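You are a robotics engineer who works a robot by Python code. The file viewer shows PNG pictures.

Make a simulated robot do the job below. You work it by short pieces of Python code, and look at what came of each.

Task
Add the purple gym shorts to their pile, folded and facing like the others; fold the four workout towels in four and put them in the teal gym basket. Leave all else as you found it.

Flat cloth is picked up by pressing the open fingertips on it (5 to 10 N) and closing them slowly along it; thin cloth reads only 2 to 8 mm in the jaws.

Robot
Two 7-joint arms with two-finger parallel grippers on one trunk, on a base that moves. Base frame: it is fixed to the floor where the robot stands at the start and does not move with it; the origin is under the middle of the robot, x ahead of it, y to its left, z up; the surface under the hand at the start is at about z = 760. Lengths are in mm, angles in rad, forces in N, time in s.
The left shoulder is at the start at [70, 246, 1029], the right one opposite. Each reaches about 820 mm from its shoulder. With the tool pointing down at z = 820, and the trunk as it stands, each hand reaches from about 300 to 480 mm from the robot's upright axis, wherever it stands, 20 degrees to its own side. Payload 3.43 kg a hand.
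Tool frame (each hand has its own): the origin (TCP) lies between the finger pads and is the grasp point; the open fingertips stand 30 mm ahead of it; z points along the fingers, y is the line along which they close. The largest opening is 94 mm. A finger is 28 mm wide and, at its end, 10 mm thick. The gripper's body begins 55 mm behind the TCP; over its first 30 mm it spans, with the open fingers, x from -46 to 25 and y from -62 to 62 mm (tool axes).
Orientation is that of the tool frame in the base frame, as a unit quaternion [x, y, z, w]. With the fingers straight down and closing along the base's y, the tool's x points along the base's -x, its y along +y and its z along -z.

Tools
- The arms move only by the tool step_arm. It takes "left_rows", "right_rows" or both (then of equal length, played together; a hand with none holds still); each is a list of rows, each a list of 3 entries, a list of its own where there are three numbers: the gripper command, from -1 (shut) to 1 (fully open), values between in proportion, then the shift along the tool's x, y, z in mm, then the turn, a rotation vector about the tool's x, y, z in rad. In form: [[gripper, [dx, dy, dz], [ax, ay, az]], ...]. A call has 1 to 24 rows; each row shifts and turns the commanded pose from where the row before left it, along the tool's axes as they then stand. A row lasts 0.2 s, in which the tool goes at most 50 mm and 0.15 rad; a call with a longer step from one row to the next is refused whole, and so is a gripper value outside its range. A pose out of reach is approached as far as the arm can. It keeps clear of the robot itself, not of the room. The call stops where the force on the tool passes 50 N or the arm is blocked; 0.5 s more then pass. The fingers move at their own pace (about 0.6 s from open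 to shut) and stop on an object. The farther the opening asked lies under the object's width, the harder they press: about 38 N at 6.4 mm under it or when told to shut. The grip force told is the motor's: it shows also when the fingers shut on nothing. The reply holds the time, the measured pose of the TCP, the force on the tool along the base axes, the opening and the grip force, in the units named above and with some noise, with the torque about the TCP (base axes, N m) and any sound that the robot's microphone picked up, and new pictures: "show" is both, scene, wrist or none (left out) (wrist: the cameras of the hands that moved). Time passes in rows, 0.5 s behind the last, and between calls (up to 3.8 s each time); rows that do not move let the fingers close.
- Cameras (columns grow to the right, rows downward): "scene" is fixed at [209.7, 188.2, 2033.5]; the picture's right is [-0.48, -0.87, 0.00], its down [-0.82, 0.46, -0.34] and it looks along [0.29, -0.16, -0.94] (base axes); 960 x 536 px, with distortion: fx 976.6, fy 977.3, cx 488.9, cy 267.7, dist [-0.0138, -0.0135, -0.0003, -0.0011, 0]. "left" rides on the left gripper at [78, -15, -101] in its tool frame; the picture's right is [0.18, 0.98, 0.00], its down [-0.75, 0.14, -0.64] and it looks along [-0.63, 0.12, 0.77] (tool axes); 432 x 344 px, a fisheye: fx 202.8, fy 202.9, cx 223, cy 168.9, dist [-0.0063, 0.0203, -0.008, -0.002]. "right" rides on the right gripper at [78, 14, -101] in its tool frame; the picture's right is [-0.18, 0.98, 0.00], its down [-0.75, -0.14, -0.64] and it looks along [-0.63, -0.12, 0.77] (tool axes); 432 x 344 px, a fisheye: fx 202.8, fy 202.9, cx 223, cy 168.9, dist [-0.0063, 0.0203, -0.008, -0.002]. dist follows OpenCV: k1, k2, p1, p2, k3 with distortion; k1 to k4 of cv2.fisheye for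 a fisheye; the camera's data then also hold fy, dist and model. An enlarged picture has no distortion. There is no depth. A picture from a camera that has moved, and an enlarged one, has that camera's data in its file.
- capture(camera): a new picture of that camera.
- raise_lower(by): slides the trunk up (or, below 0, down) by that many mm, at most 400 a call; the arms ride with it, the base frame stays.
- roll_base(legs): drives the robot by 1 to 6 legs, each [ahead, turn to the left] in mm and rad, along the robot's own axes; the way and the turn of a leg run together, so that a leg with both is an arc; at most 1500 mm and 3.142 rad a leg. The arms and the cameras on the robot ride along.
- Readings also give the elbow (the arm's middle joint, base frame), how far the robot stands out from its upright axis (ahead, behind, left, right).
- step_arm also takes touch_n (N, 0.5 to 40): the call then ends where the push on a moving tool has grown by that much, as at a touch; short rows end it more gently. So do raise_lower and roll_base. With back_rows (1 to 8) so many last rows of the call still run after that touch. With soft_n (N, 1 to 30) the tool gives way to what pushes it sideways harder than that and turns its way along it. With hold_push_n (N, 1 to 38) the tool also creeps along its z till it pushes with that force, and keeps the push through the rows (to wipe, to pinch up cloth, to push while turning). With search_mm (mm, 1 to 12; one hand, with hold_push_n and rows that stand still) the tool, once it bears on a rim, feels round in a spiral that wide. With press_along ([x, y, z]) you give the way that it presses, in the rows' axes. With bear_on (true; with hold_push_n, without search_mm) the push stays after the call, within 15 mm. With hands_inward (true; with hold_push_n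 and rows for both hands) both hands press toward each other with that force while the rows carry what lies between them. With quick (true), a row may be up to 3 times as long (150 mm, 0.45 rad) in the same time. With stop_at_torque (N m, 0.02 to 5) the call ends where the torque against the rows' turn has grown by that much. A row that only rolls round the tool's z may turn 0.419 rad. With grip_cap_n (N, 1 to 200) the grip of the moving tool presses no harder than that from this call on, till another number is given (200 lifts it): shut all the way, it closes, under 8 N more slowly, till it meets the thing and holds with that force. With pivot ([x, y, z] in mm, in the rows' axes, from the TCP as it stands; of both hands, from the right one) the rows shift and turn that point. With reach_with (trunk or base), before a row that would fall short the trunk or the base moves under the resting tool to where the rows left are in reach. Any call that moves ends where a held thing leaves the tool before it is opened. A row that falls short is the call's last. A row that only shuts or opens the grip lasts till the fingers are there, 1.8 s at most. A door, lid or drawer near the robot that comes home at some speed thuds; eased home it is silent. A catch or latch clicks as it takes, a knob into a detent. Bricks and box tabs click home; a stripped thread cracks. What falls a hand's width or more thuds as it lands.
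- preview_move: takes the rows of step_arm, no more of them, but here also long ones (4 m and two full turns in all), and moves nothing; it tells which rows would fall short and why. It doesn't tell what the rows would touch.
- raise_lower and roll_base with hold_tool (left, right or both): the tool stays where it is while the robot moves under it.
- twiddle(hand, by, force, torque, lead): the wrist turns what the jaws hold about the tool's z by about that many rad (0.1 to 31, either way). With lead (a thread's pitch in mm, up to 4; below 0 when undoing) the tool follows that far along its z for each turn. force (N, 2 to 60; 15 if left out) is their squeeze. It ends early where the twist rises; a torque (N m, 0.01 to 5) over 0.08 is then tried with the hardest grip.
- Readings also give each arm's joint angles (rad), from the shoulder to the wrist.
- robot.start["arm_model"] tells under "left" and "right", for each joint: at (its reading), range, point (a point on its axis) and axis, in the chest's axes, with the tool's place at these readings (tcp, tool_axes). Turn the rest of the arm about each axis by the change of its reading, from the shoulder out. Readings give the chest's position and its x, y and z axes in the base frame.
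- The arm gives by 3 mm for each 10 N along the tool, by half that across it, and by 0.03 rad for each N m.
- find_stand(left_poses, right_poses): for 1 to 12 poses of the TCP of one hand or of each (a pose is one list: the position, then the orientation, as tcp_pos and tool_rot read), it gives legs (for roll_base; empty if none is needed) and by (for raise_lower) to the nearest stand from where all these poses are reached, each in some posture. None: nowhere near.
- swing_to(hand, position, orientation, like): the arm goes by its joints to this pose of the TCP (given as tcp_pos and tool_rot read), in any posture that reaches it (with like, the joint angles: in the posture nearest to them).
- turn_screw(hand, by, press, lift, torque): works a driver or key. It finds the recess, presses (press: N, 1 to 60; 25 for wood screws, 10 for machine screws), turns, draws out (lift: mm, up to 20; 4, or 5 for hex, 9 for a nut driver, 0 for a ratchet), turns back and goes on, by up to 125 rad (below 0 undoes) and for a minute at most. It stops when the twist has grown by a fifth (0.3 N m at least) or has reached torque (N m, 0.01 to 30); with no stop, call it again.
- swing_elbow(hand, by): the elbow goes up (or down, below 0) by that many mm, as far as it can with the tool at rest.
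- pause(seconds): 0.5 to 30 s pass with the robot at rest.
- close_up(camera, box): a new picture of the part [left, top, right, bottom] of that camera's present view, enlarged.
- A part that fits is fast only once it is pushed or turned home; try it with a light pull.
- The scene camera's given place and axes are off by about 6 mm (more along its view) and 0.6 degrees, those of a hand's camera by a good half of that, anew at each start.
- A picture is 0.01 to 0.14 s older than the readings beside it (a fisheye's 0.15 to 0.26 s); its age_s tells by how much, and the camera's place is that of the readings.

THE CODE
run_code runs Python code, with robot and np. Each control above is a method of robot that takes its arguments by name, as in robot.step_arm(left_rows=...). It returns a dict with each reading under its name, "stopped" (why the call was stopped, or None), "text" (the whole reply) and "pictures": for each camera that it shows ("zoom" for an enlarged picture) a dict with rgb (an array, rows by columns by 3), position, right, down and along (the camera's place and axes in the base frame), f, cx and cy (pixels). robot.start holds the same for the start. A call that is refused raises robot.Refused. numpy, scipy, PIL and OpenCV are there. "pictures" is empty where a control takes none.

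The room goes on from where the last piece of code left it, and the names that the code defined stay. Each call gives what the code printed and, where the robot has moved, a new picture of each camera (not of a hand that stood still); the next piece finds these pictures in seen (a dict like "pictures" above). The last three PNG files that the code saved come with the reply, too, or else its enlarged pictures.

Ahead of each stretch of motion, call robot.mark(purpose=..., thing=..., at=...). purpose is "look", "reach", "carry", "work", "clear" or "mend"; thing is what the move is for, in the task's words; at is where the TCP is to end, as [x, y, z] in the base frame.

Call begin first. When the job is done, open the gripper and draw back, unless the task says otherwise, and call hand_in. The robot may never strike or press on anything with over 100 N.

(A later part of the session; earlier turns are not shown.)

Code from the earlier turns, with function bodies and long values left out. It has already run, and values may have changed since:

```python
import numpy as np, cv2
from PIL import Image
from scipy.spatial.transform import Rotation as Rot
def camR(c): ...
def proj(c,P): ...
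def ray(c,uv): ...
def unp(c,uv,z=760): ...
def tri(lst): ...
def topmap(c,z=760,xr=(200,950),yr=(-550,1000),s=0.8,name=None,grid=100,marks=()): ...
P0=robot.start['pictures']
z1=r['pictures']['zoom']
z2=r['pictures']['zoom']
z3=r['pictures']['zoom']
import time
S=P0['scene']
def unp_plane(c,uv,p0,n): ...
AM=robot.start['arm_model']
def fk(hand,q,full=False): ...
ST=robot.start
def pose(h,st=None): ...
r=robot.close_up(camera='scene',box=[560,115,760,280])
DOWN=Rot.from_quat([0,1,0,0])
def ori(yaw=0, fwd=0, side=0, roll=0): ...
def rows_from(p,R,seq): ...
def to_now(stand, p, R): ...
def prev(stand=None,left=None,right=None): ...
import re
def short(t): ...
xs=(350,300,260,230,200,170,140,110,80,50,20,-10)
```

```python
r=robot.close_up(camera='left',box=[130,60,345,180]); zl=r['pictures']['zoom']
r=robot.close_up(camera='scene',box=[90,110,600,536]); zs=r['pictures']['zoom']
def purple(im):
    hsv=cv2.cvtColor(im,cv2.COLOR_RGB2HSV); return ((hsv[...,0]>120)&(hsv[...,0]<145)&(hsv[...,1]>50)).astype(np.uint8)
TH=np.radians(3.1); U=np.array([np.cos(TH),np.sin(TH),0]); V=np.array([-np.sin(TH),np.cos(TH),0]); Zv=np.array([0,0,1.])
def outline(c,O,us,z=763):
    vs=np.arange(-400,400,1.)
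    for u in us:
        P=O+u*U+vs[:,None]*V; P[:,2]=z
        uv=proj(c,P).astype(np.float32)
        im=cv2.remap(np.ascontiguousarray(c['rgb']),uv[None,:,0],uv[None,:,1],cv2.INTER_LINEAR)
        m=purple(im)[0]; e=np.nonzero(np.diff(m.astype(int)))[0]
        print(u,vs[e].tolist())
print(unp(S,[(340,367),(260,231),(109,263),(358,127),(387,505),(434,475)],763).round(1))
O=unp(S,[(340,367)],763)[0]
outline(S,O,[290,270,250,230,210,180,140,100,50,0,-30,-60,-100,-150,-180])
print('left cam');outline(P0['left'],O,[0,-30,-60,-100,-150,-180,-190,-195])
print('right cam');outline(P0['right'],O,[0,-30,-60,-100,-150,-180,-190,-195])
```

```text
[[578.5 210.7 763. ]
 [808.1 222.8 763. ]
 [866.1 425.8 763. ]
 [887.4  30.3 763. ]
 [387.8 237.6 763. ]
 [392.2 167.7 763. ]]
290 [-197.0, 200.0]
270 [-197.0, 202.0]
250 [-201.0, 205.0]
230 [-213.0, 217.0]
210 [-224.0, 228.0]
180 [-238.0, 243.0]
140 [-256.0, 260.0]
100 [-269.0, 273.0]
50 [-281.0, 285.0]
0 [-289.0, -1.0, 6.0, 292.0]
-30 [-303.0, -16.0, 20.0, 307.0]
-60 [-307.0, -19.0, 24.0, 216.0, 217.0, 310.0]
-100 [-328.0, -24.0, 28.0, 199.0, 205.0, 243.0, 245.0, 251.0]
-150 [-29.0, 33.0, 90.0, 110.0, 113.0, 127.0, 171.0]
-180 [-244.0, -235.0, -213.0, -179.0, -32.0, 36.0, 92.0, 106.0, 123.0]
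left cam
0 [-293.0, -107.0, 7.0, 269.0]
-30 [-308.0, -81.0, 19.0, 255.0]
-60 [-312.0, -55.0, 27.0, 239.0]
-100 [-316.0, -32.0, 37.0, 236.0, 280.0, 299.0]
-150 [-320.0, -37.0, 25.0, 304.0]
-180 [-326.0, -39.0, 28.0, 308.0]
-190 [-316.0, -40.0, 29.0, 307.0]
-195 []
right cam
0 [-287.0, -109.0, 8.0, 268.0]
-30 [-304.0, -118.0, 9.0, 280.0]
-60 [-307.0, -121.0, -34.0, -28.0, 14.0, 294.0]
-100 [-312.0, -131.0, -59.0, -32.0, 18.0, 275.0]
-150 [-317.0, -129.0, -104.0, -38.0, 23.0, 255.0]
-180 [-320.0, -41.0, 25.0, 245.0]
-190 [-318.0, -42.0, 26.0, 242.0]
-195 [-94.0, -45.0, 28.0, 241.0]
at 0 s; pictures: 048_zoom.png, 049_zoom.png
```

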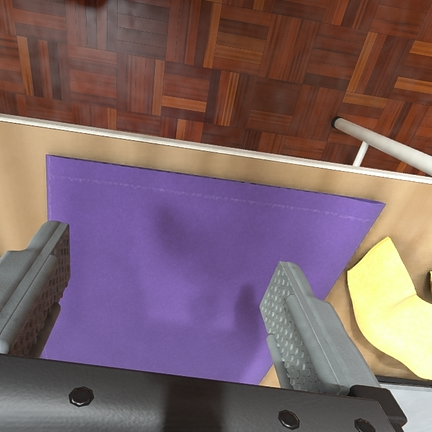

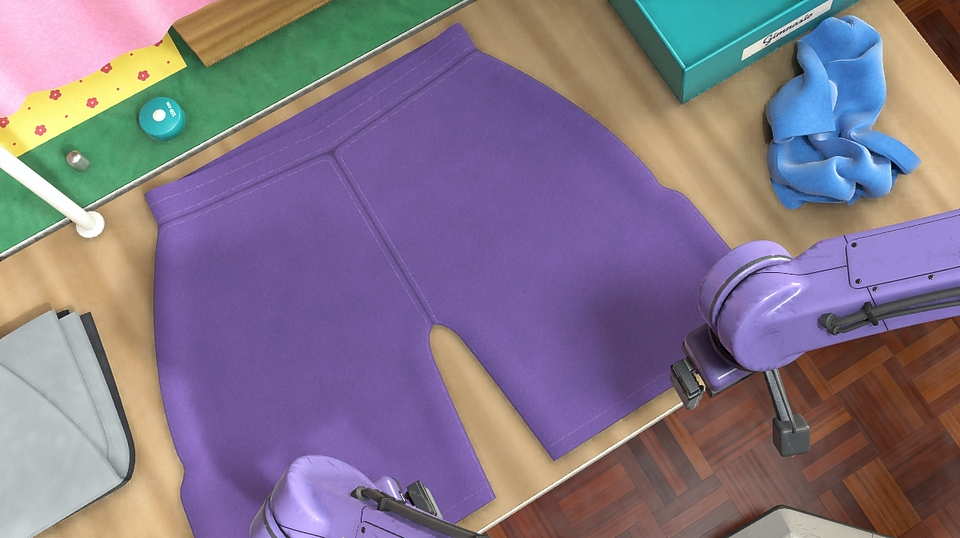

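```python
O2=O-3*V; O2[2]=0
def W(u,v,z,Or=None): return (O2 if Or is None else Or)+u*U+v*V+z*Zv
def fold_path(u,v0,fwd,n=8,roll=0,side=0,hk=.8):
    out=[(W(u,v0,850),ori(3.1,fwd,0,roll)),(W(u,v0,790),ori(3.1,fwd,0,roll))]
    for i in range(1,n+1):
        s=i/n; out.append((W(u,v0*(1-2*s),790+hk*v0*np.sin(np.pi*s)),ori(3.1,fwd,side*s,roll)))
    return out
t0=time.time(); res=[]
for case,stands in ((1,[(x,y,h,dz) for x in (150,200,250) for y in (330,420,500) for h in (-20,-35,-50) for dz in (0,80)]),(2,[(x,y,h,dz) for x in (120,170,220) for y in (-80,0,80) for h in (25,40,55) for dz in (0,80)])):
  for s in stands:
    F=fold_path(235,183,35); N=fold_path(-150,284,0)
    t=prev(s,left=F if case==1 else N,right=N if case==1 else F)
    res.append((case,s,t))
print(time.time()-t0)
for c,s,t in res: print(c,s,short(t)[:210])
```

```text
retched; short by 41.0 mm and 0.07
2 (120, 0, 55, 0) left hand would fall short: row 7, 8, 9, 10 (row 7: the arm would meet the robot's body; short by 8.0 mm and 0.0 rad
2 (120, 0, 55, 80) left hand would fall short: row 7, 8, 9, 10 (row 7: the arm would meet the robot's body; short by 58.0 mm and 0.0 rad
2 (120, 80, 25, 0) left hand would fall short: row 9, 10 (row 9: the arm would meet the robot's body; short by 90.0 mm and 0.0 rad | right hand would fall short: row 1, 2, 3 (row 1: joint 2 at its end (1 is at the shoulder); shor
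2 (120, 80, 25, 80) left hand would fall short: row 8, 10 (row 8: the arm would meet the robot's body; short by 27.0 mm and 0.0 rad | right hand would fall short: row 1, 2, 3 (row 1: joint 2 at its end (1 is at the shoulder); shor
2 (120, 80, 40, 0) left hand would fall short: row 8, 9, 10 (row 8: the arm would meet the robot's body; short by 62.0 mm and 0.0 rad
2 (120, 80, 40, 80) left hand would fall short: row 7, 9, 10 (row 7: the arm would meet the robot's body; short by 12.0 mm and 0.0 rad
2 (120, 80, 55, 0) left hand would fall short: row 1, 2, 3, 4, 5, 6, 7, 8, 9, 10 (row 1: the arm would meet the robot's body; short by 361.0 mm and 0.89 rad
2 (120, 80, 55, 80) left hand would fall short: row 6, 7, 8, 9, 10 (row 6: the arm would meet the robot's body; short by 73.0 mm and 0.0 rad
2 (170, -80, 25, 0) left hand would fall short: row 4, 5, 6, 7, 8, 9, 10 (row 4: the arm would meet the robot's body; short by 17.0 mm and 0.0 rad | right hand would fall short: row 1, 2, 3, 4, 5, 6 (row 1: joint 2 at its end (1 i
2 (170, -80, 25, 80) left hand would fall short: row 5, 6, 7, 8, 9, 10 (row 5: the arm would meet the robot's body; short by 49.0 mm and 0.0 rad; another posture of the arm reaches the last pose | right hand would fall short: row 1
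2 (170, -80, 40, 0) left hand would fall short: row 10 (row 10: the arm would meet the robot's body; short by 104.0 mm and 0.0 rad | right hand would fall short: row 1, 2, 3, 4 (row 1: the arm is stretched; short by 84.0 mm and 0.
2 (170, -80, 40, 80) left hand would fall short: row 9, 10 (row 9: the arm would meet the robot's body; short by 53.0 mm and 0.0 rad; another posture of the arm reaches the last pose | right hand would fall short: row 1, 2, 3, 4 (r
2 (170, -80, 55, 0) left hand would fall short: row 9, 10 (row 9: the arm would meet the robot's body; short by 61.0 mm and 0.0 rad | right hand would fall short: row 2 (row 2: the arm is stretched; short by 40.0 mm and 0.0 rad; a
2 (170, -80, 55, 80) left hand would fall short: row 8, 9, 10 (row 8: the arm would meet the robot's body; short by 15.0 mm and 0.0 rad | right hand would fall short: row 1, 2, 3 (row 1: the arm is stretched; short by 11.0 mm and 0
2 (170, 0, 25, 0) left hand would fall short: row 4, 5, 6, 7, 8, 9, 10 (row 4: joint 1 at its end (1 is at the shoulder); short by 78.0 mm and 0.0 rad | right hand would fall short: row 1, 2, 3, 4 (row 1: joint 2 at its end (1 i
2 (170, 0, 25, 80) left hand would fall short: row 4, 10 (row 4: joint 1 at its end (1 is at the shoulder); short by 7.0 mm and 0.0 rad; another posture of the arm reaches the last pose | right hand would fall short: row 1, 2, 3,
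2 (170, 0, 40, 0) left hand would fall short: row 9, 10 (row 9: the arm would meet the robot's body; short by 78.0 mm and 0.0 rad | right hand would fall short: row 2 (row 2: the arm is stretched; short by 10.0 mm and 0.0 rad; a
2 (170, 0, 40, 80) left hand would fall short: row 9, 10 (row 9: the arm would meet the robot's body; short by 101.0 mm and 0.0 rad | right hand would fall short: row 1, 2 (row 1: the arm is stretched; short by 8.0 mm and 0.017 r
2 (170, 0, 55, 0) left hand would fall short: row 8, 9, 10 (row 8: the arm would meet the robot's body; short by 31.0 mm and 0.0 rad
2 (170, 0, 55, 80) left hand would fall short: row 8, 9, 10 (row 8: the arm would meet the robot's body; short by 68.0 mm and 0.0 rad
2 (170, 80, 25, 0) left hand would fall short: row 3, 8, 9, 10 (row 3: joint 1 at its end (1 is at the shoulder); short by 20.0 mm and 0.0 rad | right hand would fall short: row 2 (row 2: the arm would meet the robot's body; shor
2 (170, 80, 25, 80) left hand would fall short: row 8, 9, 10 (row 8: the arm would meet the robot's body; short by 13.0 mm and 0.0 rad | right hand would fall short: row 1, 2, 3 (row 1: joint 2 at its end (1 is at the shoulder); s
2 (170, 80, 40, 0) left hand would fall short: row 8, 9, 10 (row 8: the arm would meet the robot's body; short by 80.0 mm and 0.0 rad
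2 (170, 80, 40, 80) left hand would fall short: row 8, 9, 10 (row 8: the arm would meet the robot's body; short by 84.0 mm and 0.0 rad
2 (170, 80, 55, 0) left hand would fall short: row 1, 2, 3, 4, 5, 6, 7, 8, 9, 10 (row 1: the arm would meet the robot's body; short by 317.0 mm and 0.89 rad
2 (170, 80, 55, 80) left hand would fall short: row 7, 8, 9, 10 (row 7: the arm would meet the robot's body; short by 41.0 mm and 0.0 rad
2 (220, -80, 25, 0) left hand would fall short: row 4, 5, 6, 7, 8, 9, 10 (row 4: the arm would meet the robot's body; short by 44.0 mm and 0.0 rad | right hand would fall short: row 1, 2, 3, 4, 5 (row 1: joint 2 at its end (1 is a
2 (220, -80, 25, 80) left hand would fall short: row 5, 6, 7, 8, 9, 10 (row 5: joint 1 at its end (1 is at the shoulder); short by 76.0 mm and 0.0 rad; another posture of the arm reaches the last pose | right hand would fall short:
2 (220, -80, 40, 0) left hand would fall short: row 9, 10 (row 9: the arm would meet the robot's body; short by 47.0 mm and 0.0 rad | right hand would fall short: row 1, 2, 3 (row 1: joint 2 at its end (1 is at the shoulder); shor
2 (220, -80, 40, 80) left hand would fall short: row 9, 10 (row 9: the arm would meet the robot's body; short by 47.0 mm and 0.0 rad | right hand would fall short: row 1, 2, 3 (row 1: joint 2 at its end (1 is at the shoulder); shor
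2 (220, -80, 55, 0) left hand would fall short: row 9, 10 (row 9: the arm would meet the robot's body; short by 71.0 mm and 0.0 rad
2 (220, -80, 55, 80) left hand would fall short: row 9, 10 (row 9: the arm would meet the robot's body; short by 72.0 mm and 0.0 rad
2 (220, 0, 25, 0) left hand would fall short: row 3, 4, 5, 6, 7, 8, 9, 10 (row 3: the arm would meet the robot's body; short by 3.0 mm and 0.0 rad | right hand would fall short: row 1, 2, 3 (row 1: joint 2 at its end (1 is at th
2 (220, 0, 25, 80) left hand would fall short: row 4, 5, 6, 7, 8, 9, 10 (row 4: joint 1 at its end (1 is at the shoulder); short by 40.0 mm and 0.0 rad | right hand would fall short: row 1, 2, 3 (row 1: joint 2 at its end (1 is a
2 (220, 0, 40, 0) left hand would fall short: row 8, 9, 10 (row 8: the arm would meet the robot's body; short by 58.0 mm and 0.0 rad
2 (220, 0, 40, 80) left hand would fall short: row 8, 9, 10 (row 8: the arm would meet the robot's body; short by 58.0 mm and 0.0 rad
2 (220, 0, 55, 0) left hand would fall short: row 8, 9, 10 (row 8: the arm would meet the robot's body; short by 74.0 mm and 0.0 rad
2 (220, 0, 55, 80) left hand would fall short: row 8, 9, 10 (row 8: the arm would meet the robot's body; short by 74.0 mm and 0.0 rad
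2 (220, 80, 25, 0) left hand would fall short: row 3, 4, 5, 6, 7, 8, 9, 10 (row 3: the arm would meet the robot's body; short by 51.0 mm and 0.0 rad
2 (220, 80, 25, 80) left hand would fall short: row 4, 5, 6, 7, 8, 9, 10 (row 4: joint 4 at its end (1 is at the shoulder); short by 101.0 mm and 0.0 rad
2 (220, 80, 40, 0) left hand would fall short: row 1, 7, 8, 9, 10 (row 1: the arm would meet the robot's body; short by 154.0 mm and 0.576 rad
2 (220, 80, 40, 80) left hand would fall short: row 7, 8, 9, 10 (row 7: the arm would meet the robot's body; short by 64.0 mm and 0.0 rad
2 (220, 80, 55, 0) left hand would fall short: row 1, 2, 3, 4, 5, 6, 7, 8, 9, 10 (row 1: the arm would meet the robot's body; short by 272.0 mm and 0.873 rad
2 (220, 80, 55, 80) left hand would fall short: row 6, 7, 8, 9, 10 (row 6: the arm would meet the robot's body; short by 3.0 mm and 0.0 rad
at 0 s; pictures: scene
```

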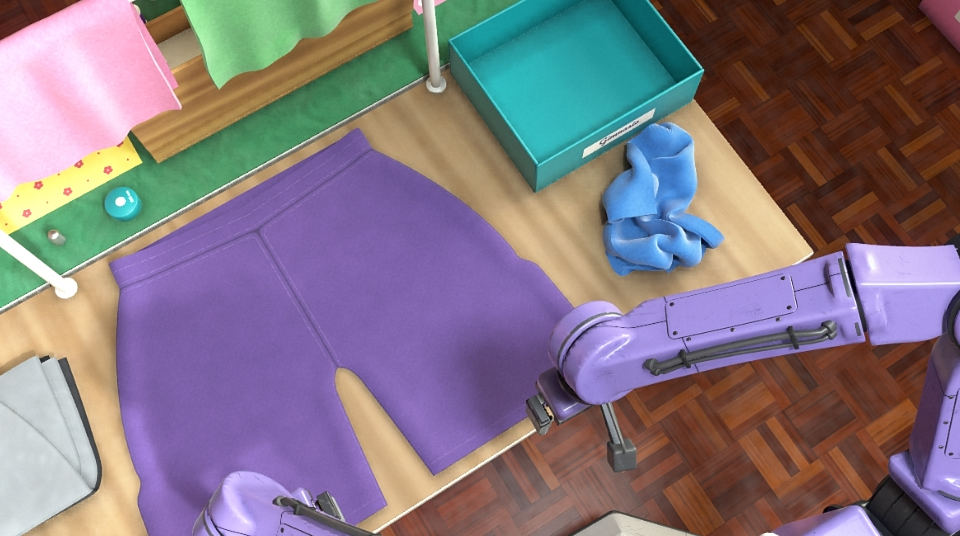

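```python
def comp(t):
    o=[]
    for l in t.split('\n'):
        m=re.match(r'(left|right) hand would fall short: row ([\d, ]+) \(row \d+: ([^;]*); short by ([\d.]+) mm and ([\d.]+)',l)
        if m: o.append(f"{m[1][0].upper()}[{m[2].replace(' ','')}] {m[3].replace('the arm would meet the','').replace('(1 is at the shoulder)','').replace('at its end','').replace('the arm is','').strip()} {m[4]}")
        else: o.append(l[:150])
    return ' | '.join(o)
for c,s,t in res[:54]: print(s,comp(t))
```

```text
(150, 330, -20, 0) L[1,10] robot's body 20.0 | R[1,2,3,4] robot's body 85.0
(150, 330, -20, 80) L[3,10] robot's body 12.0 | R[1,2,3,4] robot's body 93.0
(150, 330, -35, 0) L[4] robot's body 48.0 | R[1,2,3,4,5,6] robot's body 186.0
(150, 330, -35, 80) R[1,2,3,4] robot's body 211.0
(150, 330, -50, 0) L[5] robot's body 41.0 | R[1,2,3,4,5,6] robot's body 277.0
(150, 330, -50, 80) R[1,2,3,4,5] robot's body 293.0
(150, 420, -20, 0) L[1,8,9,10] robot's body 76.0 | R[1,2,3] robot's body 29.0
(150, 420, -20, 80) L[1,8,9,10] robot's body 111.0 | R[1,2,3] robot's body 24.0
(150, 420, -35, 0) L[1,10] robot's body 24.0 | R[1,2,3] robot's body 98.0
(150, 420, -35, 80) L[3,10] robot's body 12.0 | R[1,2,3] robot's body 123.0
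(150, 420, -50, 0) L[4] robot's body 49.0 | R[1,2,3,4,5,6] robot's body 179.0
(150, 420, -50, 80) R[1,2,3,4] robot's body 196.0
(150, 500, -20, 0) L[1,6,7,8,9,10] robot's body 128.0
(150, 500, -20, 80) L[1,6,7,8,9,10] robot's body 159.0
(150, 500, -35, 0) L[1,8,9,10] robot's body 66.0 | R[1,2] robot's body 12.0
(150, 500, -35, 80) L[1,8,9,10] robot's body 90.0 | R[1,2] robot's body 15.0
(150, 500, -50, 0) L[1,10] robot's body 8.0 | R[1,2,3] robot's body 83.0
(150, 500, -50, 80) L[3,10] robot's body 5.0 | R[1,2,3] robot's body 106.0
(200, 330, -20, 0) L[1,10] robot's body 9.0 | R[1,2,3,4,5] robot's body 145.0
(200, 330, -20, 80) L[10] joint 2 26.0 | R[1,2,3,4,5] robot's body 161.0
(200, 330, -35, 0) L[4] robot's body 48.0 | R[1,2,3,4,5] robot's body 222.0
(200, 330, -35, 80) R[1,2,3,4,5] robot's body 237.0
(200, 330, -50, 0) L[5] robot's body 44.0 | R[1,2,3,4,5,6] robot's body 292.0
(200, 330, -50, 80) R[1,2,3,4,5,6] robot's body 310.0
(200, 420, -20, 0) L[1,9,10] robot's body 71.0 | R[1,2,3,4] robot's body 87.0
(200, 420, -20, 80) L[1,9,10] robot's body 102.0 | R[1,2,3,4] robot's body 102.0
(200, 420, -35, 0) L[1,10] robot's body 31.0 | R[1,2,3,4] robot's body 141.0
(200, 420, -35, 80) L[4,10] robot's body 64.0 | R[1,2,3,4] robot's body 158.0
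(200, 420, -50, 0) L[4] robot's body 59.0 | R[1,2,3,4] robot's body 202.0
(200, 420, -50, 80) R[1,2,3,4] robot's body 220.0
(200, 500, -20, 0) L[1,7,8,9,10] robot's body 137.0 | R[1,2,3] robot's body 42.0
(200, 500, -20, 80) L[1,7,8,9,10] robot's body 156.0 | R[1,2,3] robot's body 53.0
(200, 500, -35, 0) L[1,9,10] robot's body 76.0 | R[1,2,3] robot's body 73.0
(200, 500, -35, 80) L[1,9,10] robot's body 100.0 | R[1,2,3] robot's body 87.0
(200, 500, -50, 0) L[1,10] robot's body 33.0 | R[1,2,3] robot's body 119.0
(200, 500, -50, 80) L[10] stretched 39.0 | R[1,2,3] robot's body 135.0
(250, 330, -20, 0) L[3] robot's body 36.0 | R[1,2,3,4,5,6,7,8,9,10] robot's body 192.0
(250, 330, -20, 80) R[1,2,3,4,5,6,7,8,9,10] robot's body 210.0
(250, 330, -35, 0) R[1,2,3,4,5,6] robot's body 253.0
(250, 330, -35, 80) R[1,2,3,4,5,6] robot's body 271.0
(250, 330, -50, 0) L[1,2,3,4,5,6,7,8,9,10] robot's body 179.0 | R[1,2,3,4,5,6] robot's body 309.0
(250, 330, -50, 80) L[1,2,3] joint 4 112.0 | R[1,2,3,4,5,6] robot's body 327.0
(250, 420, -20, 0) L[1,2,9,10] robot's body 220.0 | R[1,2,3,4,5,6] robot's body 137.0
(250, 420, -20, 80) L[1,9,10] robot's body 102.0 | R[1,2,3,4,5,6,7,8,9,10] robot's body 157.0
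(250, 420, -35, 0) L[1] robot's body 35.0 | R[1,2,3,4,5] robot's body 177.0
(250, 420, -35, 80) L[10] joint 2 5.0 | R[1,2,3,4,5] robot's body 197.0
(250, 420, -50, 0) L[1,2] robot's body 114.0 | R[1,2,3,4,5] robot's body 224.0
(250, 420, -50, 80) R[1,2,3,4,5] robot's body 243.0
(250, 500, -20, 0) L[1,2,3,4,5,6,7,8,9,10] robot's body 295.0 | R[1,2,3,4,5] robot's body 96.0
(250, 500, -20, 80) L[1,8,9,10] robot's body 161.0 | R[1,2,3,4,5,6,7,8,9,10] robot's body 115.0
(250, 500, -35, 0) L[1,9,10] robot's body 110.0 | R[1,2,3,4] robot's body 115.0
(250, 500, -35, 80) L[1,9,10] robot's body 94.0 | R[1,2,3,4] robot's body 134.0
(250, 500, -50, 0) L[1] robot's body 38.0 | R[1,2,3,4] robot's body 147.0
(250, 500, -50, 80) L[10] stretched 11.0 | R[1,2,3,4] robot's body 166.0
at 0 s; pictures: none, as the robot has not moved
```

```python
def half(u,v0,fwd,which,roll=0,side=0,hk=.8,n=4):
    out=[]
    if which==1: out=[(W(u,v0,880),ori(3.1,fwd,0,roll)),(W(u,v0,790),ori(3.1,fwd,0,roll))]; ss=np.arange(1,n+1)/n*.5
    else: ss=.5+np.arange(0,n+1)/n*.5
    for s in ss: out.append((W(u,v0*(1-2*s),790+hk*v0*np.sin(np.pi*s)),ori(3.1,fwd,side*s,roll)))
    return out
t0=time.time()
for dz in (60,150):
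  for x in (130,180):
    for y in (-60,10,80):
      for h in (0,15,30):
        s=(x,y,h,dz); t=prev(s,left=half(-150,284,0,2),right=half(235,183,38,2)); print('end',s,comp(t))
print(time.time()-t0)
```

```text
end (130, -60, 0, 60) L[1,2,3,4,5] robot's body 112.0 | R[1,2,3,4,5] joint 2 146.0
end (130, -60, 15, 60) L[1,2,3,4,5] robot's body 160.0 | R[1,2] joint 2 45.0
end (130, -60, 30, 60) L[1,2,3,4,5] robot's body 256.0
end (130, 10, 0, 60) L[1,2,3,4,5] robot's body 165.0 | R[1,2,3] joint 2 76.0
end (130, 10, 15, 60) L[1,2,3,4,5] robot's body 230.0
end (130, 10, 30, 60) L[1,2,3,4,5] robot's body 317.0
end (130, 80, 0, 60) L[1,2,3,4,5] robot's body 227.0 | R[1] joint 2 7.0
end (130, 80, 15, 60) L[1,2,3,4,5] robot's body 299.0
end (130, 80, 30, 60) L[1,2,3,4,5] robot's body 382.0
end (180, -60, 0, 60) L[1,2,3,4,5] robot's body 152.0 | R[1,2,3,4] joint 2 115.0
end (180, -60, 15, 60) L[1,2,3,4,5] robot's body 163.0 | R[1] joint 2 7.0
end (180, -60, 30, 60) L[1,2,3,4,5] robot's body 234.0
end (180, 10, 0, 60) L[1,2,3,4,5] robot's body 196.0 | R[1,2] joint 2 46.0
end (180, 10, 15, 60) L[1,2,3,4,5] robot's body 232.0
end (180, 10, 30, 60) L[1,2,3,4,5] robot's body 300.0
end (180, 80, 0, 60) L[1,2,3,4,5] robot's body 250.0
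end (180, 80, 15, 60) L[1,2,3,4,5] robot's body 301.0
end (180, 80, 30, 60) L[1,2,3,4,5] robot's body 367.0
end (130, -60, 0, 150) L[1,2,3,4,5] robot's body 128.0 | R[1,2,3,4,5] joint 2 151.0
end (130, -60, 15, 150) L[1,2,3,4,5] robot's body 173.0 | R[1,2] joint 2 54.0
end (130, -60, 30, 150) L[1,2,3,4,5] robot's body 262.0
end (130, 10, 0, 150) L[1,2,3,4,5] robot's body 178.0 | R[1,2,3,4] joint 2 84.0
end (130, 10, 15, 150) L[1,2,3,4,5] robot's body 238.0
end (130, 10, 30, 150) L[1,2,3,4,5] robot's body 324.0
end (130, 80, 0, 150) L[1,2,3,4,5] robot's body 236.0 | R[1] joint 2 17.0
end (130, 80, 15, 150) L[1,2,3,4,5] robot's body 306.0
end (130, 80, 30, 150) L[1,2,3,4,5] robot's body 388.0
end (180, -60, 0, 150) L[1,2,3,4,5] robot's body 166.0 | R[1,2,3,4] joint 2 120.0
end (180, -60, 15, 150) L[1,2,3,4,5] robot's body 176.0 | R[1] joint 2 17.0
end (180, -60, 30, 150) L[1,2,3,4,5] robot's body 242.0
end (180, 10, 0, 150) L[1,2,3,4,5] robot's body 206.0 | R[1,2] joint 2 47.0
end (180, 10, 15, 150) L[1,2,3,4,5] robot's body 241.0
end (180, 10, 30, 150) L[1,2,3,4,5] robot's body 306.0
end (180, 80, 0, 150) L[1,2,3,4,5] robot's body 259.0
end (180, 80, 15, 150) L[1,2,3,4,5] robot's body 308.0
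end (180, 80, 30, 150) L[1,2,3,4,5] robot's body 373.0
9.022160768508911
at 0 s; pictures: scene
```

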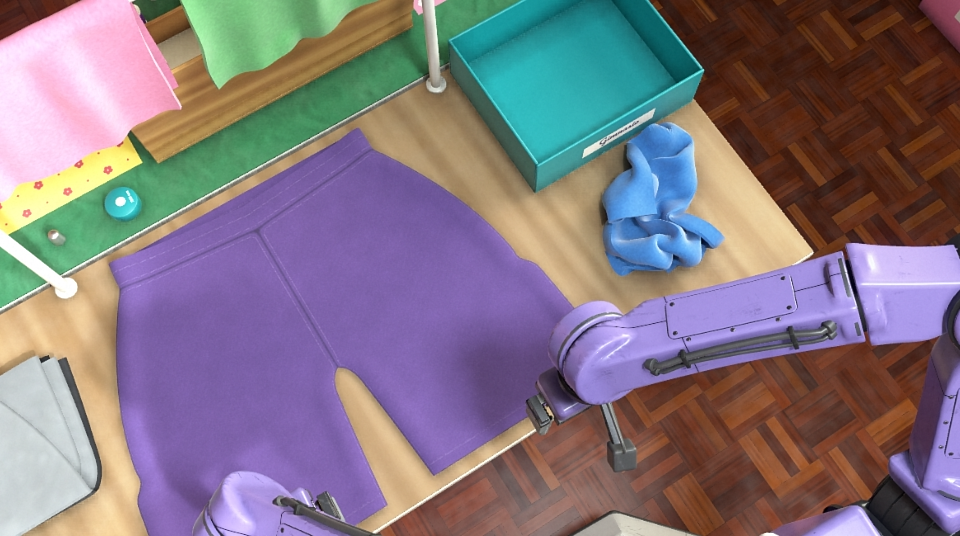

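```python
K0={}
for h in ('left','right'):
    P,T,pts,axs=fk(h,np.zeros(7),True)
    axs=np.where(np.abs(axs)<.02,0,axs); axs/=np.linalg.norm(axs,axis=1,keepdims=True)
    K0[h]=dict(ax=axs,S=pts[1],E=pts[3],Wr=pts[5],T=T,L=np.linalg.norm(P-pts[5]),rng=np.array(AM[h]['range']))
def RA(a,q):
    a=np.asarray(a); Kx=np.array([[0,-a[2],a[1]],[a[2],0,-a[0]],[-a[1],a[0],0]]); q=np.asarray(q)[...,None,None]
    return np.eye(3)+np.sin(q)*Kx+(1-np.cos(q))*(Kx@Kx)
def sp1(a,u,v):
    u=u-(u@a)[...,None]*a; v=v-(v@a)[...,None]*a
    return np.arctan2(np.cross(u,v)@a,(u*v).sum(-1))
def dec3(a1,a2,a3,R):
    v=R@a3; u=a3; c=a1@a2
    al=(c*(a2@u)-v@a1)/(c*c-1); be=(c*(v@a1)-a2@u)/(c*c-1); n=np.cross(a1,a2)
    g2=(1-al**2-be**2-2*al*be*c)/(n@n); ok=g2>=0; g=np.sqrt(np.maximum(g2,0)); out=[]
    for s in (1,-1):
        z=al[:,None]*a1+be[:,None]*a2+s*g[:,None]*n
        q2=sp1(a2,np.broadcast_to(u,z.shape),z); q1=sp1(a1,z,v)
        R3=np.swapaxes(RA(a1,q1)@RA(a2,q2),1,2)@R
        e=np.cross(a3,a2); e/=np.linalg.norm(e); q3=sp1(a3,np.broadcast_to(e,z.shape),R3@e)
        out.append((np.stack([q1,q2,q3],1),ok))
    return out
def ik_all(h,p,R,n=72,mar=.04):
    k=K0[h]; ax=k['ax']; T=R.as_matrix(); w=p-T[:,2]*k['L']; d=w-k['S']; D=np.linalg.norm(d)
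    q4s=np.linspace(k['rng'][3,0]+.25,k['rng'][3,1]-.02,200); up=k['E']-k['S']; fo=k['Wr']-k['E']
    Ds=np.linalg.norm(up+RA(ax[3],q4s)@fo,axis=1)
    if D>Ds.max() or D<Ds.min(): return np.zeros((0,7)),np.zeros((0,3)),w
    i0=Ds.argmax(); q4=np.interp(D,Ds[i0:][::-1],q4s[i0:][::-1]); d0=up+RA(ax[3],q4)@fo
    c=np.cross(d0,d); R0=RA(c/np.linalg.norm(c),np.arctan2(np.linalg.norm(c),d0@d))
    Rs=RA(d/D,np.linspace(0,2*np.pi,n,endpoint=False))@R0; E=k['S']+Rs@up
    Rw=np.swapaxes(Rs@RA(ax[3],q4),1,2)@T@k['T'].T; Q=[];EE=[]
    for qa,oa in dec3(*ax[:3],Rs):
        for qb,ob in dec3(*ax[4:],Rw):
            q=np.c_[qa,np.full(n,q4),qb]; m=oa&ob&(q>k['rng'][:,0]+mar).all(1)&(q<k['rng'][:,1]-mar).all(1)
            Q.append(q[m]);EE.append(E[m])
    return np.concatenate(Q),np.concatenate(EE),w
def local(stand,p,R):
    x,y,hd,dz=stand; T=Rot.from_euler('z',-hd,degrees=True)
    return T.apply(np.array(p,float)-[x,y,1029.1+dz]),T*R
def spheres(h,p,R,E,w):
    Sx=K0[h]['S']; n=len(E); out=[];rad=[]
    for t in (.35,.6,.8,1): out.append(Sx+t*(E-Sx)); rad.append(55)
    for t in (.2,.4,.6,.8,1): out.append(E+t*(w-E)); rad.append(47)
    sg=-1 if h=='left' else 1
    for q,r in (([0,0,-140],45),([-10,25,-80],40),([-10,-25,-80],40),([78,15*sg,-101],25),([0,0,-25],28),([0,0,12],20)):
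        out.append(np.broadcast_to(p+R.apply(q),(n,3))); rad.append(r)
    return np.stack(out,1),np.array(rad)
def bodyclear(Sp,rad):
    lo=np.array([-150,-150,-160]);hi=np.array([125,150,200])
    d=np.linalg.norm(np.maximum(np.maximum(lo-Sp,Sp-hi),0),axis=-1)-rad
    return d[:,1:].min(1)
def pairclear(stand,L,Rr,n=36):
    S_={}
    for h,(p,R) in (('left',L),('right',Rr)):
        p,R=local(stand,p,R); Q,E,w=ik_all(h,p,R,n)
        m=Q[:,5]<0; Q,E=Q[m],E[m]
        if len(Q)==0: return -999,h
        Sp,rad=spheres(h,p,R,E,w); S_[h]=(Sp,rad,np.minimum(bodyclear(Sp,rad),(Sp[:,:9,2]+1029+stand[3]-rad[:9]-790).min(1)),len(Q))
    a,ra,ba,na=S_['left'];b,rb,bb,nb=S_['right']
    d=(np.linalg.norm(a[:,None,:,None]-b[None,:,None],axis=-1)-ra[:,None]-rb[None]).min((2,3))
    d=np.minimum(np.minimum(d,ba[:,None]),bb[None]); return round(float(d.max())),(na,nb)
for h in ('left','right'):
    p,R=local((0,0,0,0),*pose(h)); Q,E,w=ik_all(h,p,R,720,0); i=np.abs(Q-ST[h+'_joint angles']).max(1).argmin(); print(Q[i].round(2),E[i].round(),len(Q))
N1=half(-150,284,0,1);N2=half(-150,284,0,2);F1=half(235,183,38,1);F2=half(235,183,38,2)
def score(s,A,B):
    m=999
    for a,b in zip(A,B):
        m=min(m,pairclear(s,a,b)[0])
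        if m<0: break
    return m
t0=time.time(); G={}
for x in (60,110,160,210):
  for y in range(-150,601,75):
    for hd in range(-50,61,10):
      for dz in (40,140):
        s=(x,y,hd,dz); G[s]=[score(s,N1[1::2],F1[1::2]),score(s,N2[::-2],F2[::-2]),score(s,F1[1::2],N1[1::2]),score(s,F2[::-2],N2[::-2])]
print(time.time()-t0)
for j,nm in enumerate(('case2 first','case2 second','case1 first','case1 second')):
    print(nm,[(s,G[s][j]) for s in sorted(G,key=lambda s:-G[s][j])[:10]])
print('single',[(s,G[s]) for s in G if min(G[s][:2])>0 or min(G[s][2:])>0])
```

```text
[ 2.96 -0.33 -0.43  2.2   0.77 -1.12 -0.37] [146. 165. 269.] 66
[ 2.63  0.28  1.    1.99 -0.24 -1.38  1.58] [ 224. -303.  240.] 418
10.391912698745728
case2 first [((210, -75, 60, 40), 103), ((160, 0, 50, 40), 96), ((160, -75, 60, 40), 89), ((210, -75, 60, 140), 87), ((110, 75, 40, 40), 84), ((160, 0, 50, 140), 82), ((110, 0, 50, 40), 81), ((160, 0, 60, 140), 80), ((210, 0, 50, 40), 79), ((210, 0, 50, 140), 79)]
case2 second [((160, -150, 40, 140), 65), ((110, -75, 30, 40), 60), ((160, -75, 30, 140), 56), ((110, 0, 20, 40), 54), ((210, -150, 40, 140), 54), ((110, -75, 30, 140), 50), ((110, 75, 10, 40), 46), ((160, 0, 20, 140), 46), ((160, -150, 50, 140), 45), ((110, 0, 20, 140), 42)]
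case1 first [((160, 525, -30, 140), 72), ((160, 600, -50, 140), 69), ((110, 600, -50, 40), 67), ((210, 600, -40, 140), 63), ((110, 300, 0, 40), 58), ((110, 600, -50, 140), 57), ((110, 375, -10, 140), 56), ((160, 450, -20, 140), 55), ((160, 600, -40, 40), 54), ((60, 525, -40, 40), 53)]
case1 second [((210, 450, -50, 40), 103), ((160, 375, -40, 40), 98), ((160, 375, -50, 140), 95), ((160, 450, -50, 40), 91), ((160, 375, -50, 40), 89), ((110, 300, -40, 140), 82), ((110, 375, -50, 140), 82), ((110, 225, -20, 40), 78), ((110, 300, -30, 40), 78), ((110, 300, -40, 40), 76)]
single []
at 0 s; pictures: none, as the robot has not moved
```

```python
for nf in (0,-20):
  N1=half(-150,284,nf,1);N2=half(-150,284,nf,2,side=20);F2=half(235,183,38,2,side=20)
  out=[]
  for x in (100,130,160):
    for y in (290,330,370,410):
      for dz in (60,120):
        a=[(score((x,y,hd,dz),F1[1:],N1[1:]),hd) for hd in range(-25,11,5)]
        b=[(score((x,y,hd,dz),F2[::-1],N2[::-1]),hd) for hd in range(-55,-14,5)]
        out.append((min(max(a)[0],max(b)[0]),(x,y,dz),[t for t in a if t[0]>20],[t for t in b if t[0]>20]))
  print(nf)
  for o in sorted(out,reverse=True)[:8]: print(o)
```

```text
0
(61, (100, 370, 60), [(37, -20), (52, -15), (61, -10)], [(68, -55)])
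(58, (100, 330, 60), [(47, -10), (58, -5)], [(59, -55), (71, -50)])
(53, (100, 290, 60), [(53, 0)], [(49, -55), (60, -50), (71, -45), (83, -40)])
(52, (130, 330, 60), [(39, -10), (50, -5), (52, 0)], [(68, -55), (79, -50), (91, -45)])
(52, (130, 290, 60), [(30, -5), (52, 0), (52, 5)], [(57, -55), (67, -50), (75, -45), (82, -40)])
(52, (100, 330, 120), [(39, -10), (52, -5)], [(63, -55)])
(51, (130, 370, 60), [(28, -20), (35, -15), (43, -10), (51, -5)], [(78, -55), (90, -50)])
(51, (130, 330, 120), [(38, -10), (51, -5)], [(72, -55), (83, -50)])
-20
(61, (160, 370, 120), [(43, -15), (54, -10), (61, -5)], [(82, -50)])
(60, (130, 370, 60), [(48, -15), (60, -10), (50, -5)], [(69, -50)])
(57, (160, 330, 60), [(45, -10), (56, -5), (57, 0)], [(57, -55), (69, -50), (81, -45), (85, -40)])
(54, (160, 370, 60), [(34, -15), (42, -10), (54, -5)], [(67, -55), (79, -50)])
(51, (160, 290, 60), [(51, 0), (40, 5)], [(47, -55), (58, -50), (69, -45), (81, -40), (89, -35)])
(51, (130, 330, 60), [(39, -10), (51, -5), (38, 0)], [(48, -55), (60, -50), (72, -45)])
(49, (160, 330, 120), [(33, -10), (49, -5), (45, 0)], [(61, -55), (72, -50), (84, -45)])
(41, (160, 290, 120), [(41, 0), (27, 5)], [(51, -55), (61, -50), (73, -45), (84, -40)])
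at 0 s; pictures: none, as the robot has not moved
```

```python
LOG=[]
def upd(r):
    global ST
    ST=r; LOG.append(r['t']); return r
def brief(r=None):
    r=r or ST
    s=f"t={r['t']} stop={r['stopped']} base={r['robot x, y, heading']} chest z={r['chest position'][2]}"
    for h in ('left','right'):
        if h+'_tcp_pos' in r: s+=f"\n {h}: p={r[h+'_tcp_pos']} F={r[h+'_contact_force']} w={r[h+'_gripper_width']} gf={r[h+'_gripper_force']} q={r[h+'_joint angles']} el={r[h+'_elbow']}"
    print(s)
robot.mark(purpose='reach',thing='purple gym shorts',at=[505,635,997])
upd(robot.raise_lower(by=60)); brief()
b=ST['robot x, y, heading']; a=np.arctan2(300-b[1],125-b[0]); D=np.hypot(300-b[1],125-b[0])
r=upd(robot.roll_base(legs=[[0,float(a-b[2])],[float(D),0]])); print(r['text'])
```

```text
t=1.4 stop=None base=[-1.6, 2.8, 0.001] chest z=1089.1
 left: p=[380.6, 334.9, 996.2] F=[-0.4, -0.1, -0.2] w=94.0 gf=0.1 q=[2.958, -0.33, -0.435, 2.204, 0.768, -1.121, -0.374] el=[147.0, 164.0, 1358.0]
 right: p=[358.2, -14.6, 1029.5] F=[-0.1, 0.6, 0.4] w=94.0 gf=0.1 q=[2.621, 0.283, 1.009, 1.988, -0.248, -1.381, 1.587] el=[225.0, -303.0, 1329.0]
t: 6.8
left_tcp_pos: [-34.9, 768.7, 996.7]
left_tool_rot: [-0.55, 0.835, 0.0, -0.001]
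left_contact_force: [-0.1, 0.0, -0.8]
left_wrist_torque: [0.0, 0.0, 0.01]
left_gripper_width: 94.0
left_gripper_force: 0.0
left_joint angles: [2.96, -0.33, -0.433, 2.204, 0.766, -1.122, -0.37]
left_elbow: [29.0, 486.0, 1358.0]
right_tcp_pos: [277.8, 610.4, 1029.3]
right_tool_rot: [-0.551, 0.835, -0.001, -0.001]
right_contact_force: [-0.6, -0.4, -0.5]
right_wrist_torque: [0.07, -0.09, -0.01]
right_gripper_width: 94.0
right_gripper_force: 0.1
right_joint angles: [2.623, 0.284, 1.007, 1.988, -0.246, -1.381, 1.585]
right_elbow: [490.0, 374.0, 1329.0]
trunk travel left (down, up): [-669.0, 171.0]
robot x, y, heading: [122.2, 284.8, 1.164]
stands out: [440.0, 270.0, 400.0, 370.0]
chest position: [123.1, 287.4, 1089.1]
chest axes: [[0.3938, 0.9192, -0.0011], [-0.9192, 0.3938, -0.0001], [0.0004, 0.001, 1.0]]
at 7 s; pictures: scene, right, left
```

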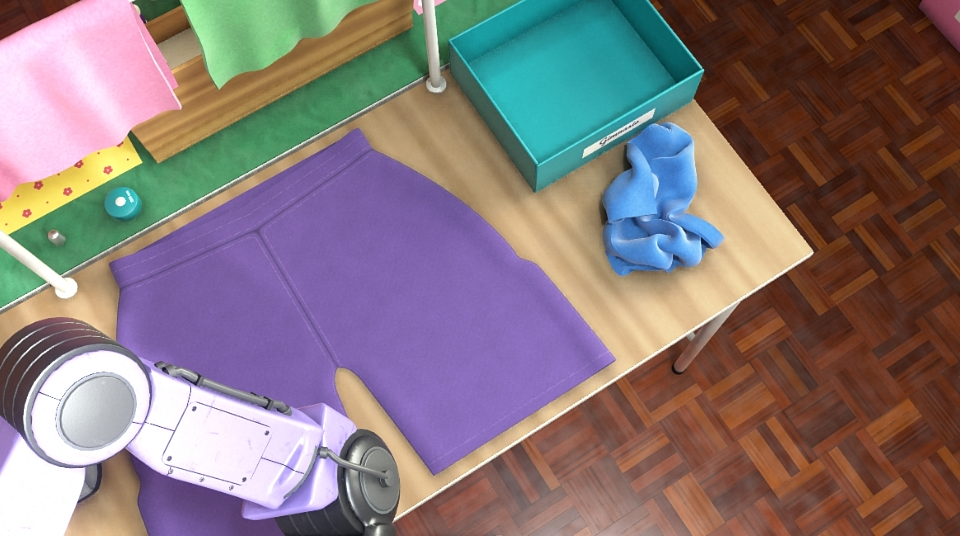

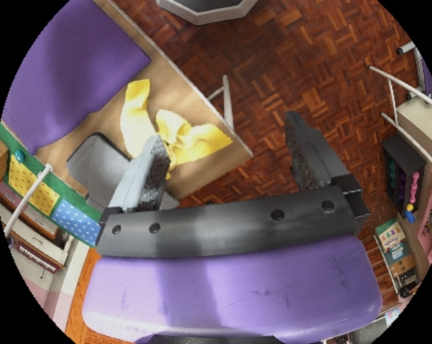

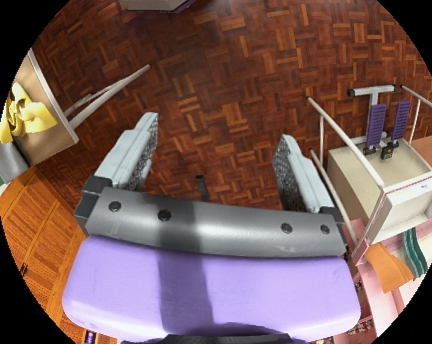

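```python
P1=dict(seen)
z10=robot.close_up(camera='right',box=[55,120,165,225])['pictures']['zoom']
z11=robot.close_up(camera='right',box=[110,70,250,190])['pictures']['zoom']
im=topmap(z10,z=780,xr=(500,950),yr=(450,950),s=1.6,grid=50); Image.fromarray(np.hstack([im,cv2.resize(z10['rgb'],(720,720))])).save('a.png')
im=topmap(z11,z=770,xr=(300,650),yr=(450,850),s=2,grid=50); Image.fromarray(np.hstack([im,cv2.resize(z11['rgb'],(700,700))])).save('b.png')
```

```text
at 7 s; pictures: a.png, b.png
```

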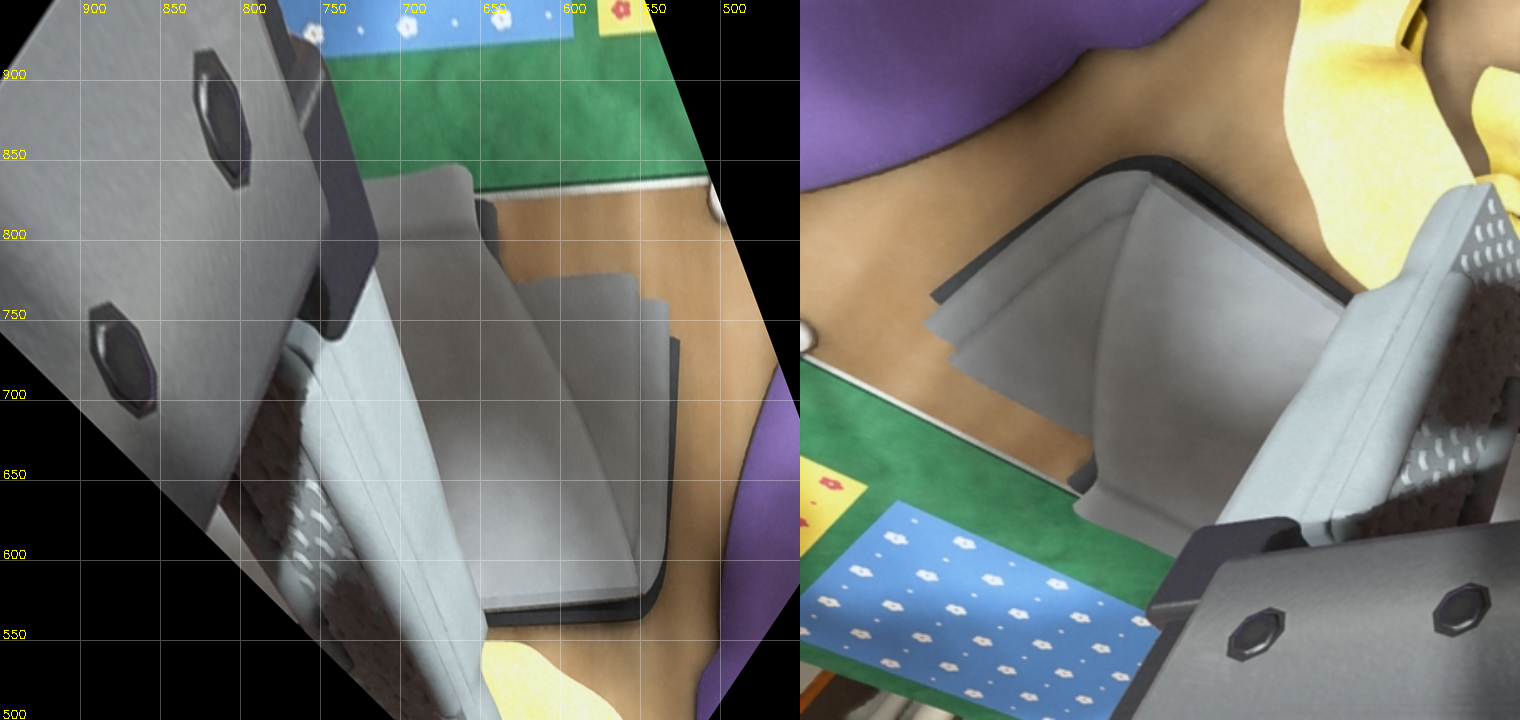

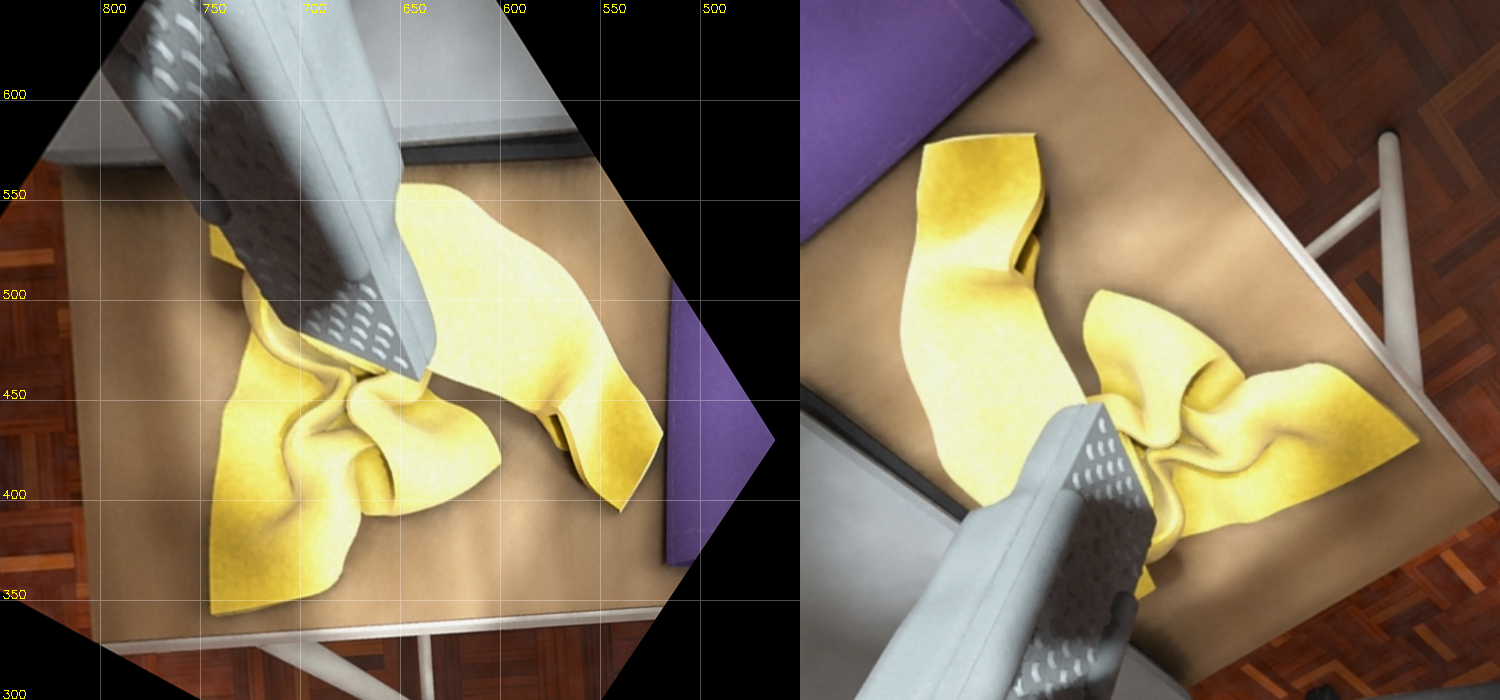

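```python
r=upd(robot.roll_base(legs=[[0,-1.164]])); brief(); print(r['chest position'],r['chest axes'])
```

```text
t=10.2 stop=None base=[122.0, 287.2, 0.04] chest z=1089.1
 left: p=[488.2, 637.9, 997.5] F=[-0.5, -0.4, -0.3] w=94.0 gf=0.1 q=[2.962, -0.328, -0.435, 2.204, 0.764, -1.124, -0.37] el=[262.0, 457.0, 1358.0]
 right: p=[480.8, 287.2, 1030.2] F=[0.3, 0.2, 0.2] w=94.0 gf=0.1 q=[2.625, 0.283, 1.007, 1.988, -0.244, -1.381, 1.585] el=[360.0, -7.0, 1329.0]
[122.8, 286.8, 1089.1] [[0.9991, 0.0426, -0.0001], [-0.0426, 0.9991, -0.0004], [0.0001, 0.0005, 1.0]]
at 10 s; pictures: scene, right, left
```

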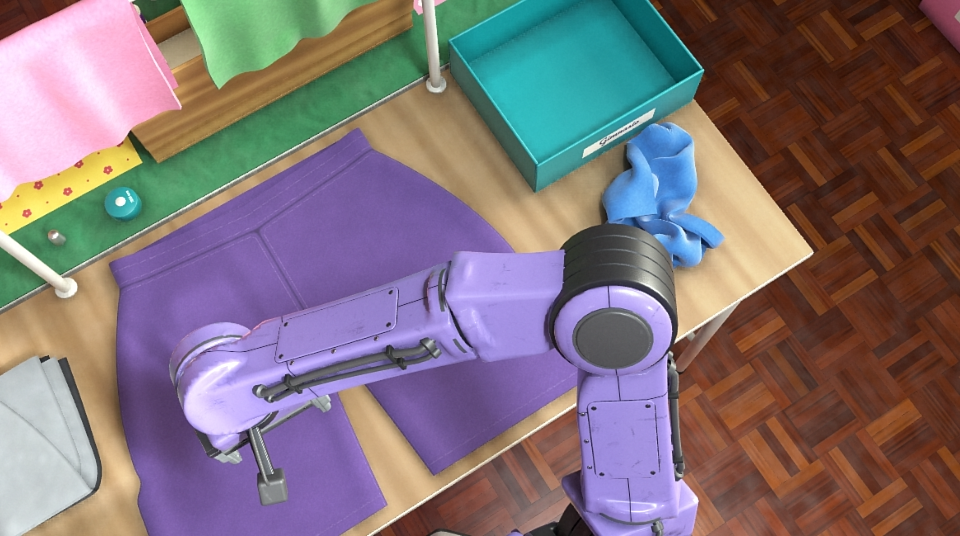

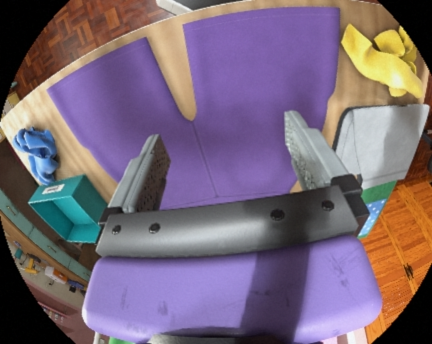

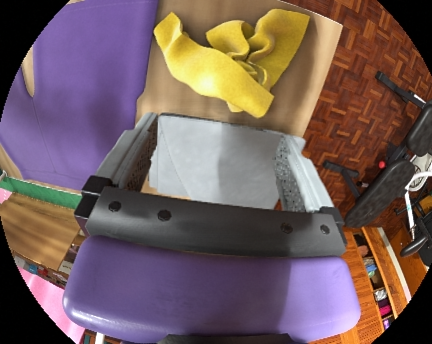

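```python
P2=dict(seen)
z12=robot.close_up(camera='right',box=[325,85,430,200])['pictures']['zoom']
z13=robot.close_up(camera='left',box=[140,90,310,215])['pictures']['zoom']
z14=robot.close_up(camera='left',box=[150,0,320,125])['pictures']['zoom']
z15=robot.close_up(camera='right',box=[335,15,432,110])['pictures']['zoom']
Image.fromarray(np.hstack([topmap(z,z=780,xr=(500,900),yr=(480,900),s=1.7,grid=50) for z in (z12,z13)])).save('a.png')
Image.fromarray(np.hstack([cv2.resize(z['rgb'],(760,760),interpolation=cv2.INTER_CUBIC) for z in (z14,z15)])).save('b.png')
Image.fromarray(np.vstack([topmap(P2[h],z=763,xr=(330,920),yr=(-480,880),s=.9,grid=50) for h in ('left','right')])).save('c.png')
```

```text
at 10 s; pictures: a.png, b.png, c.png
```

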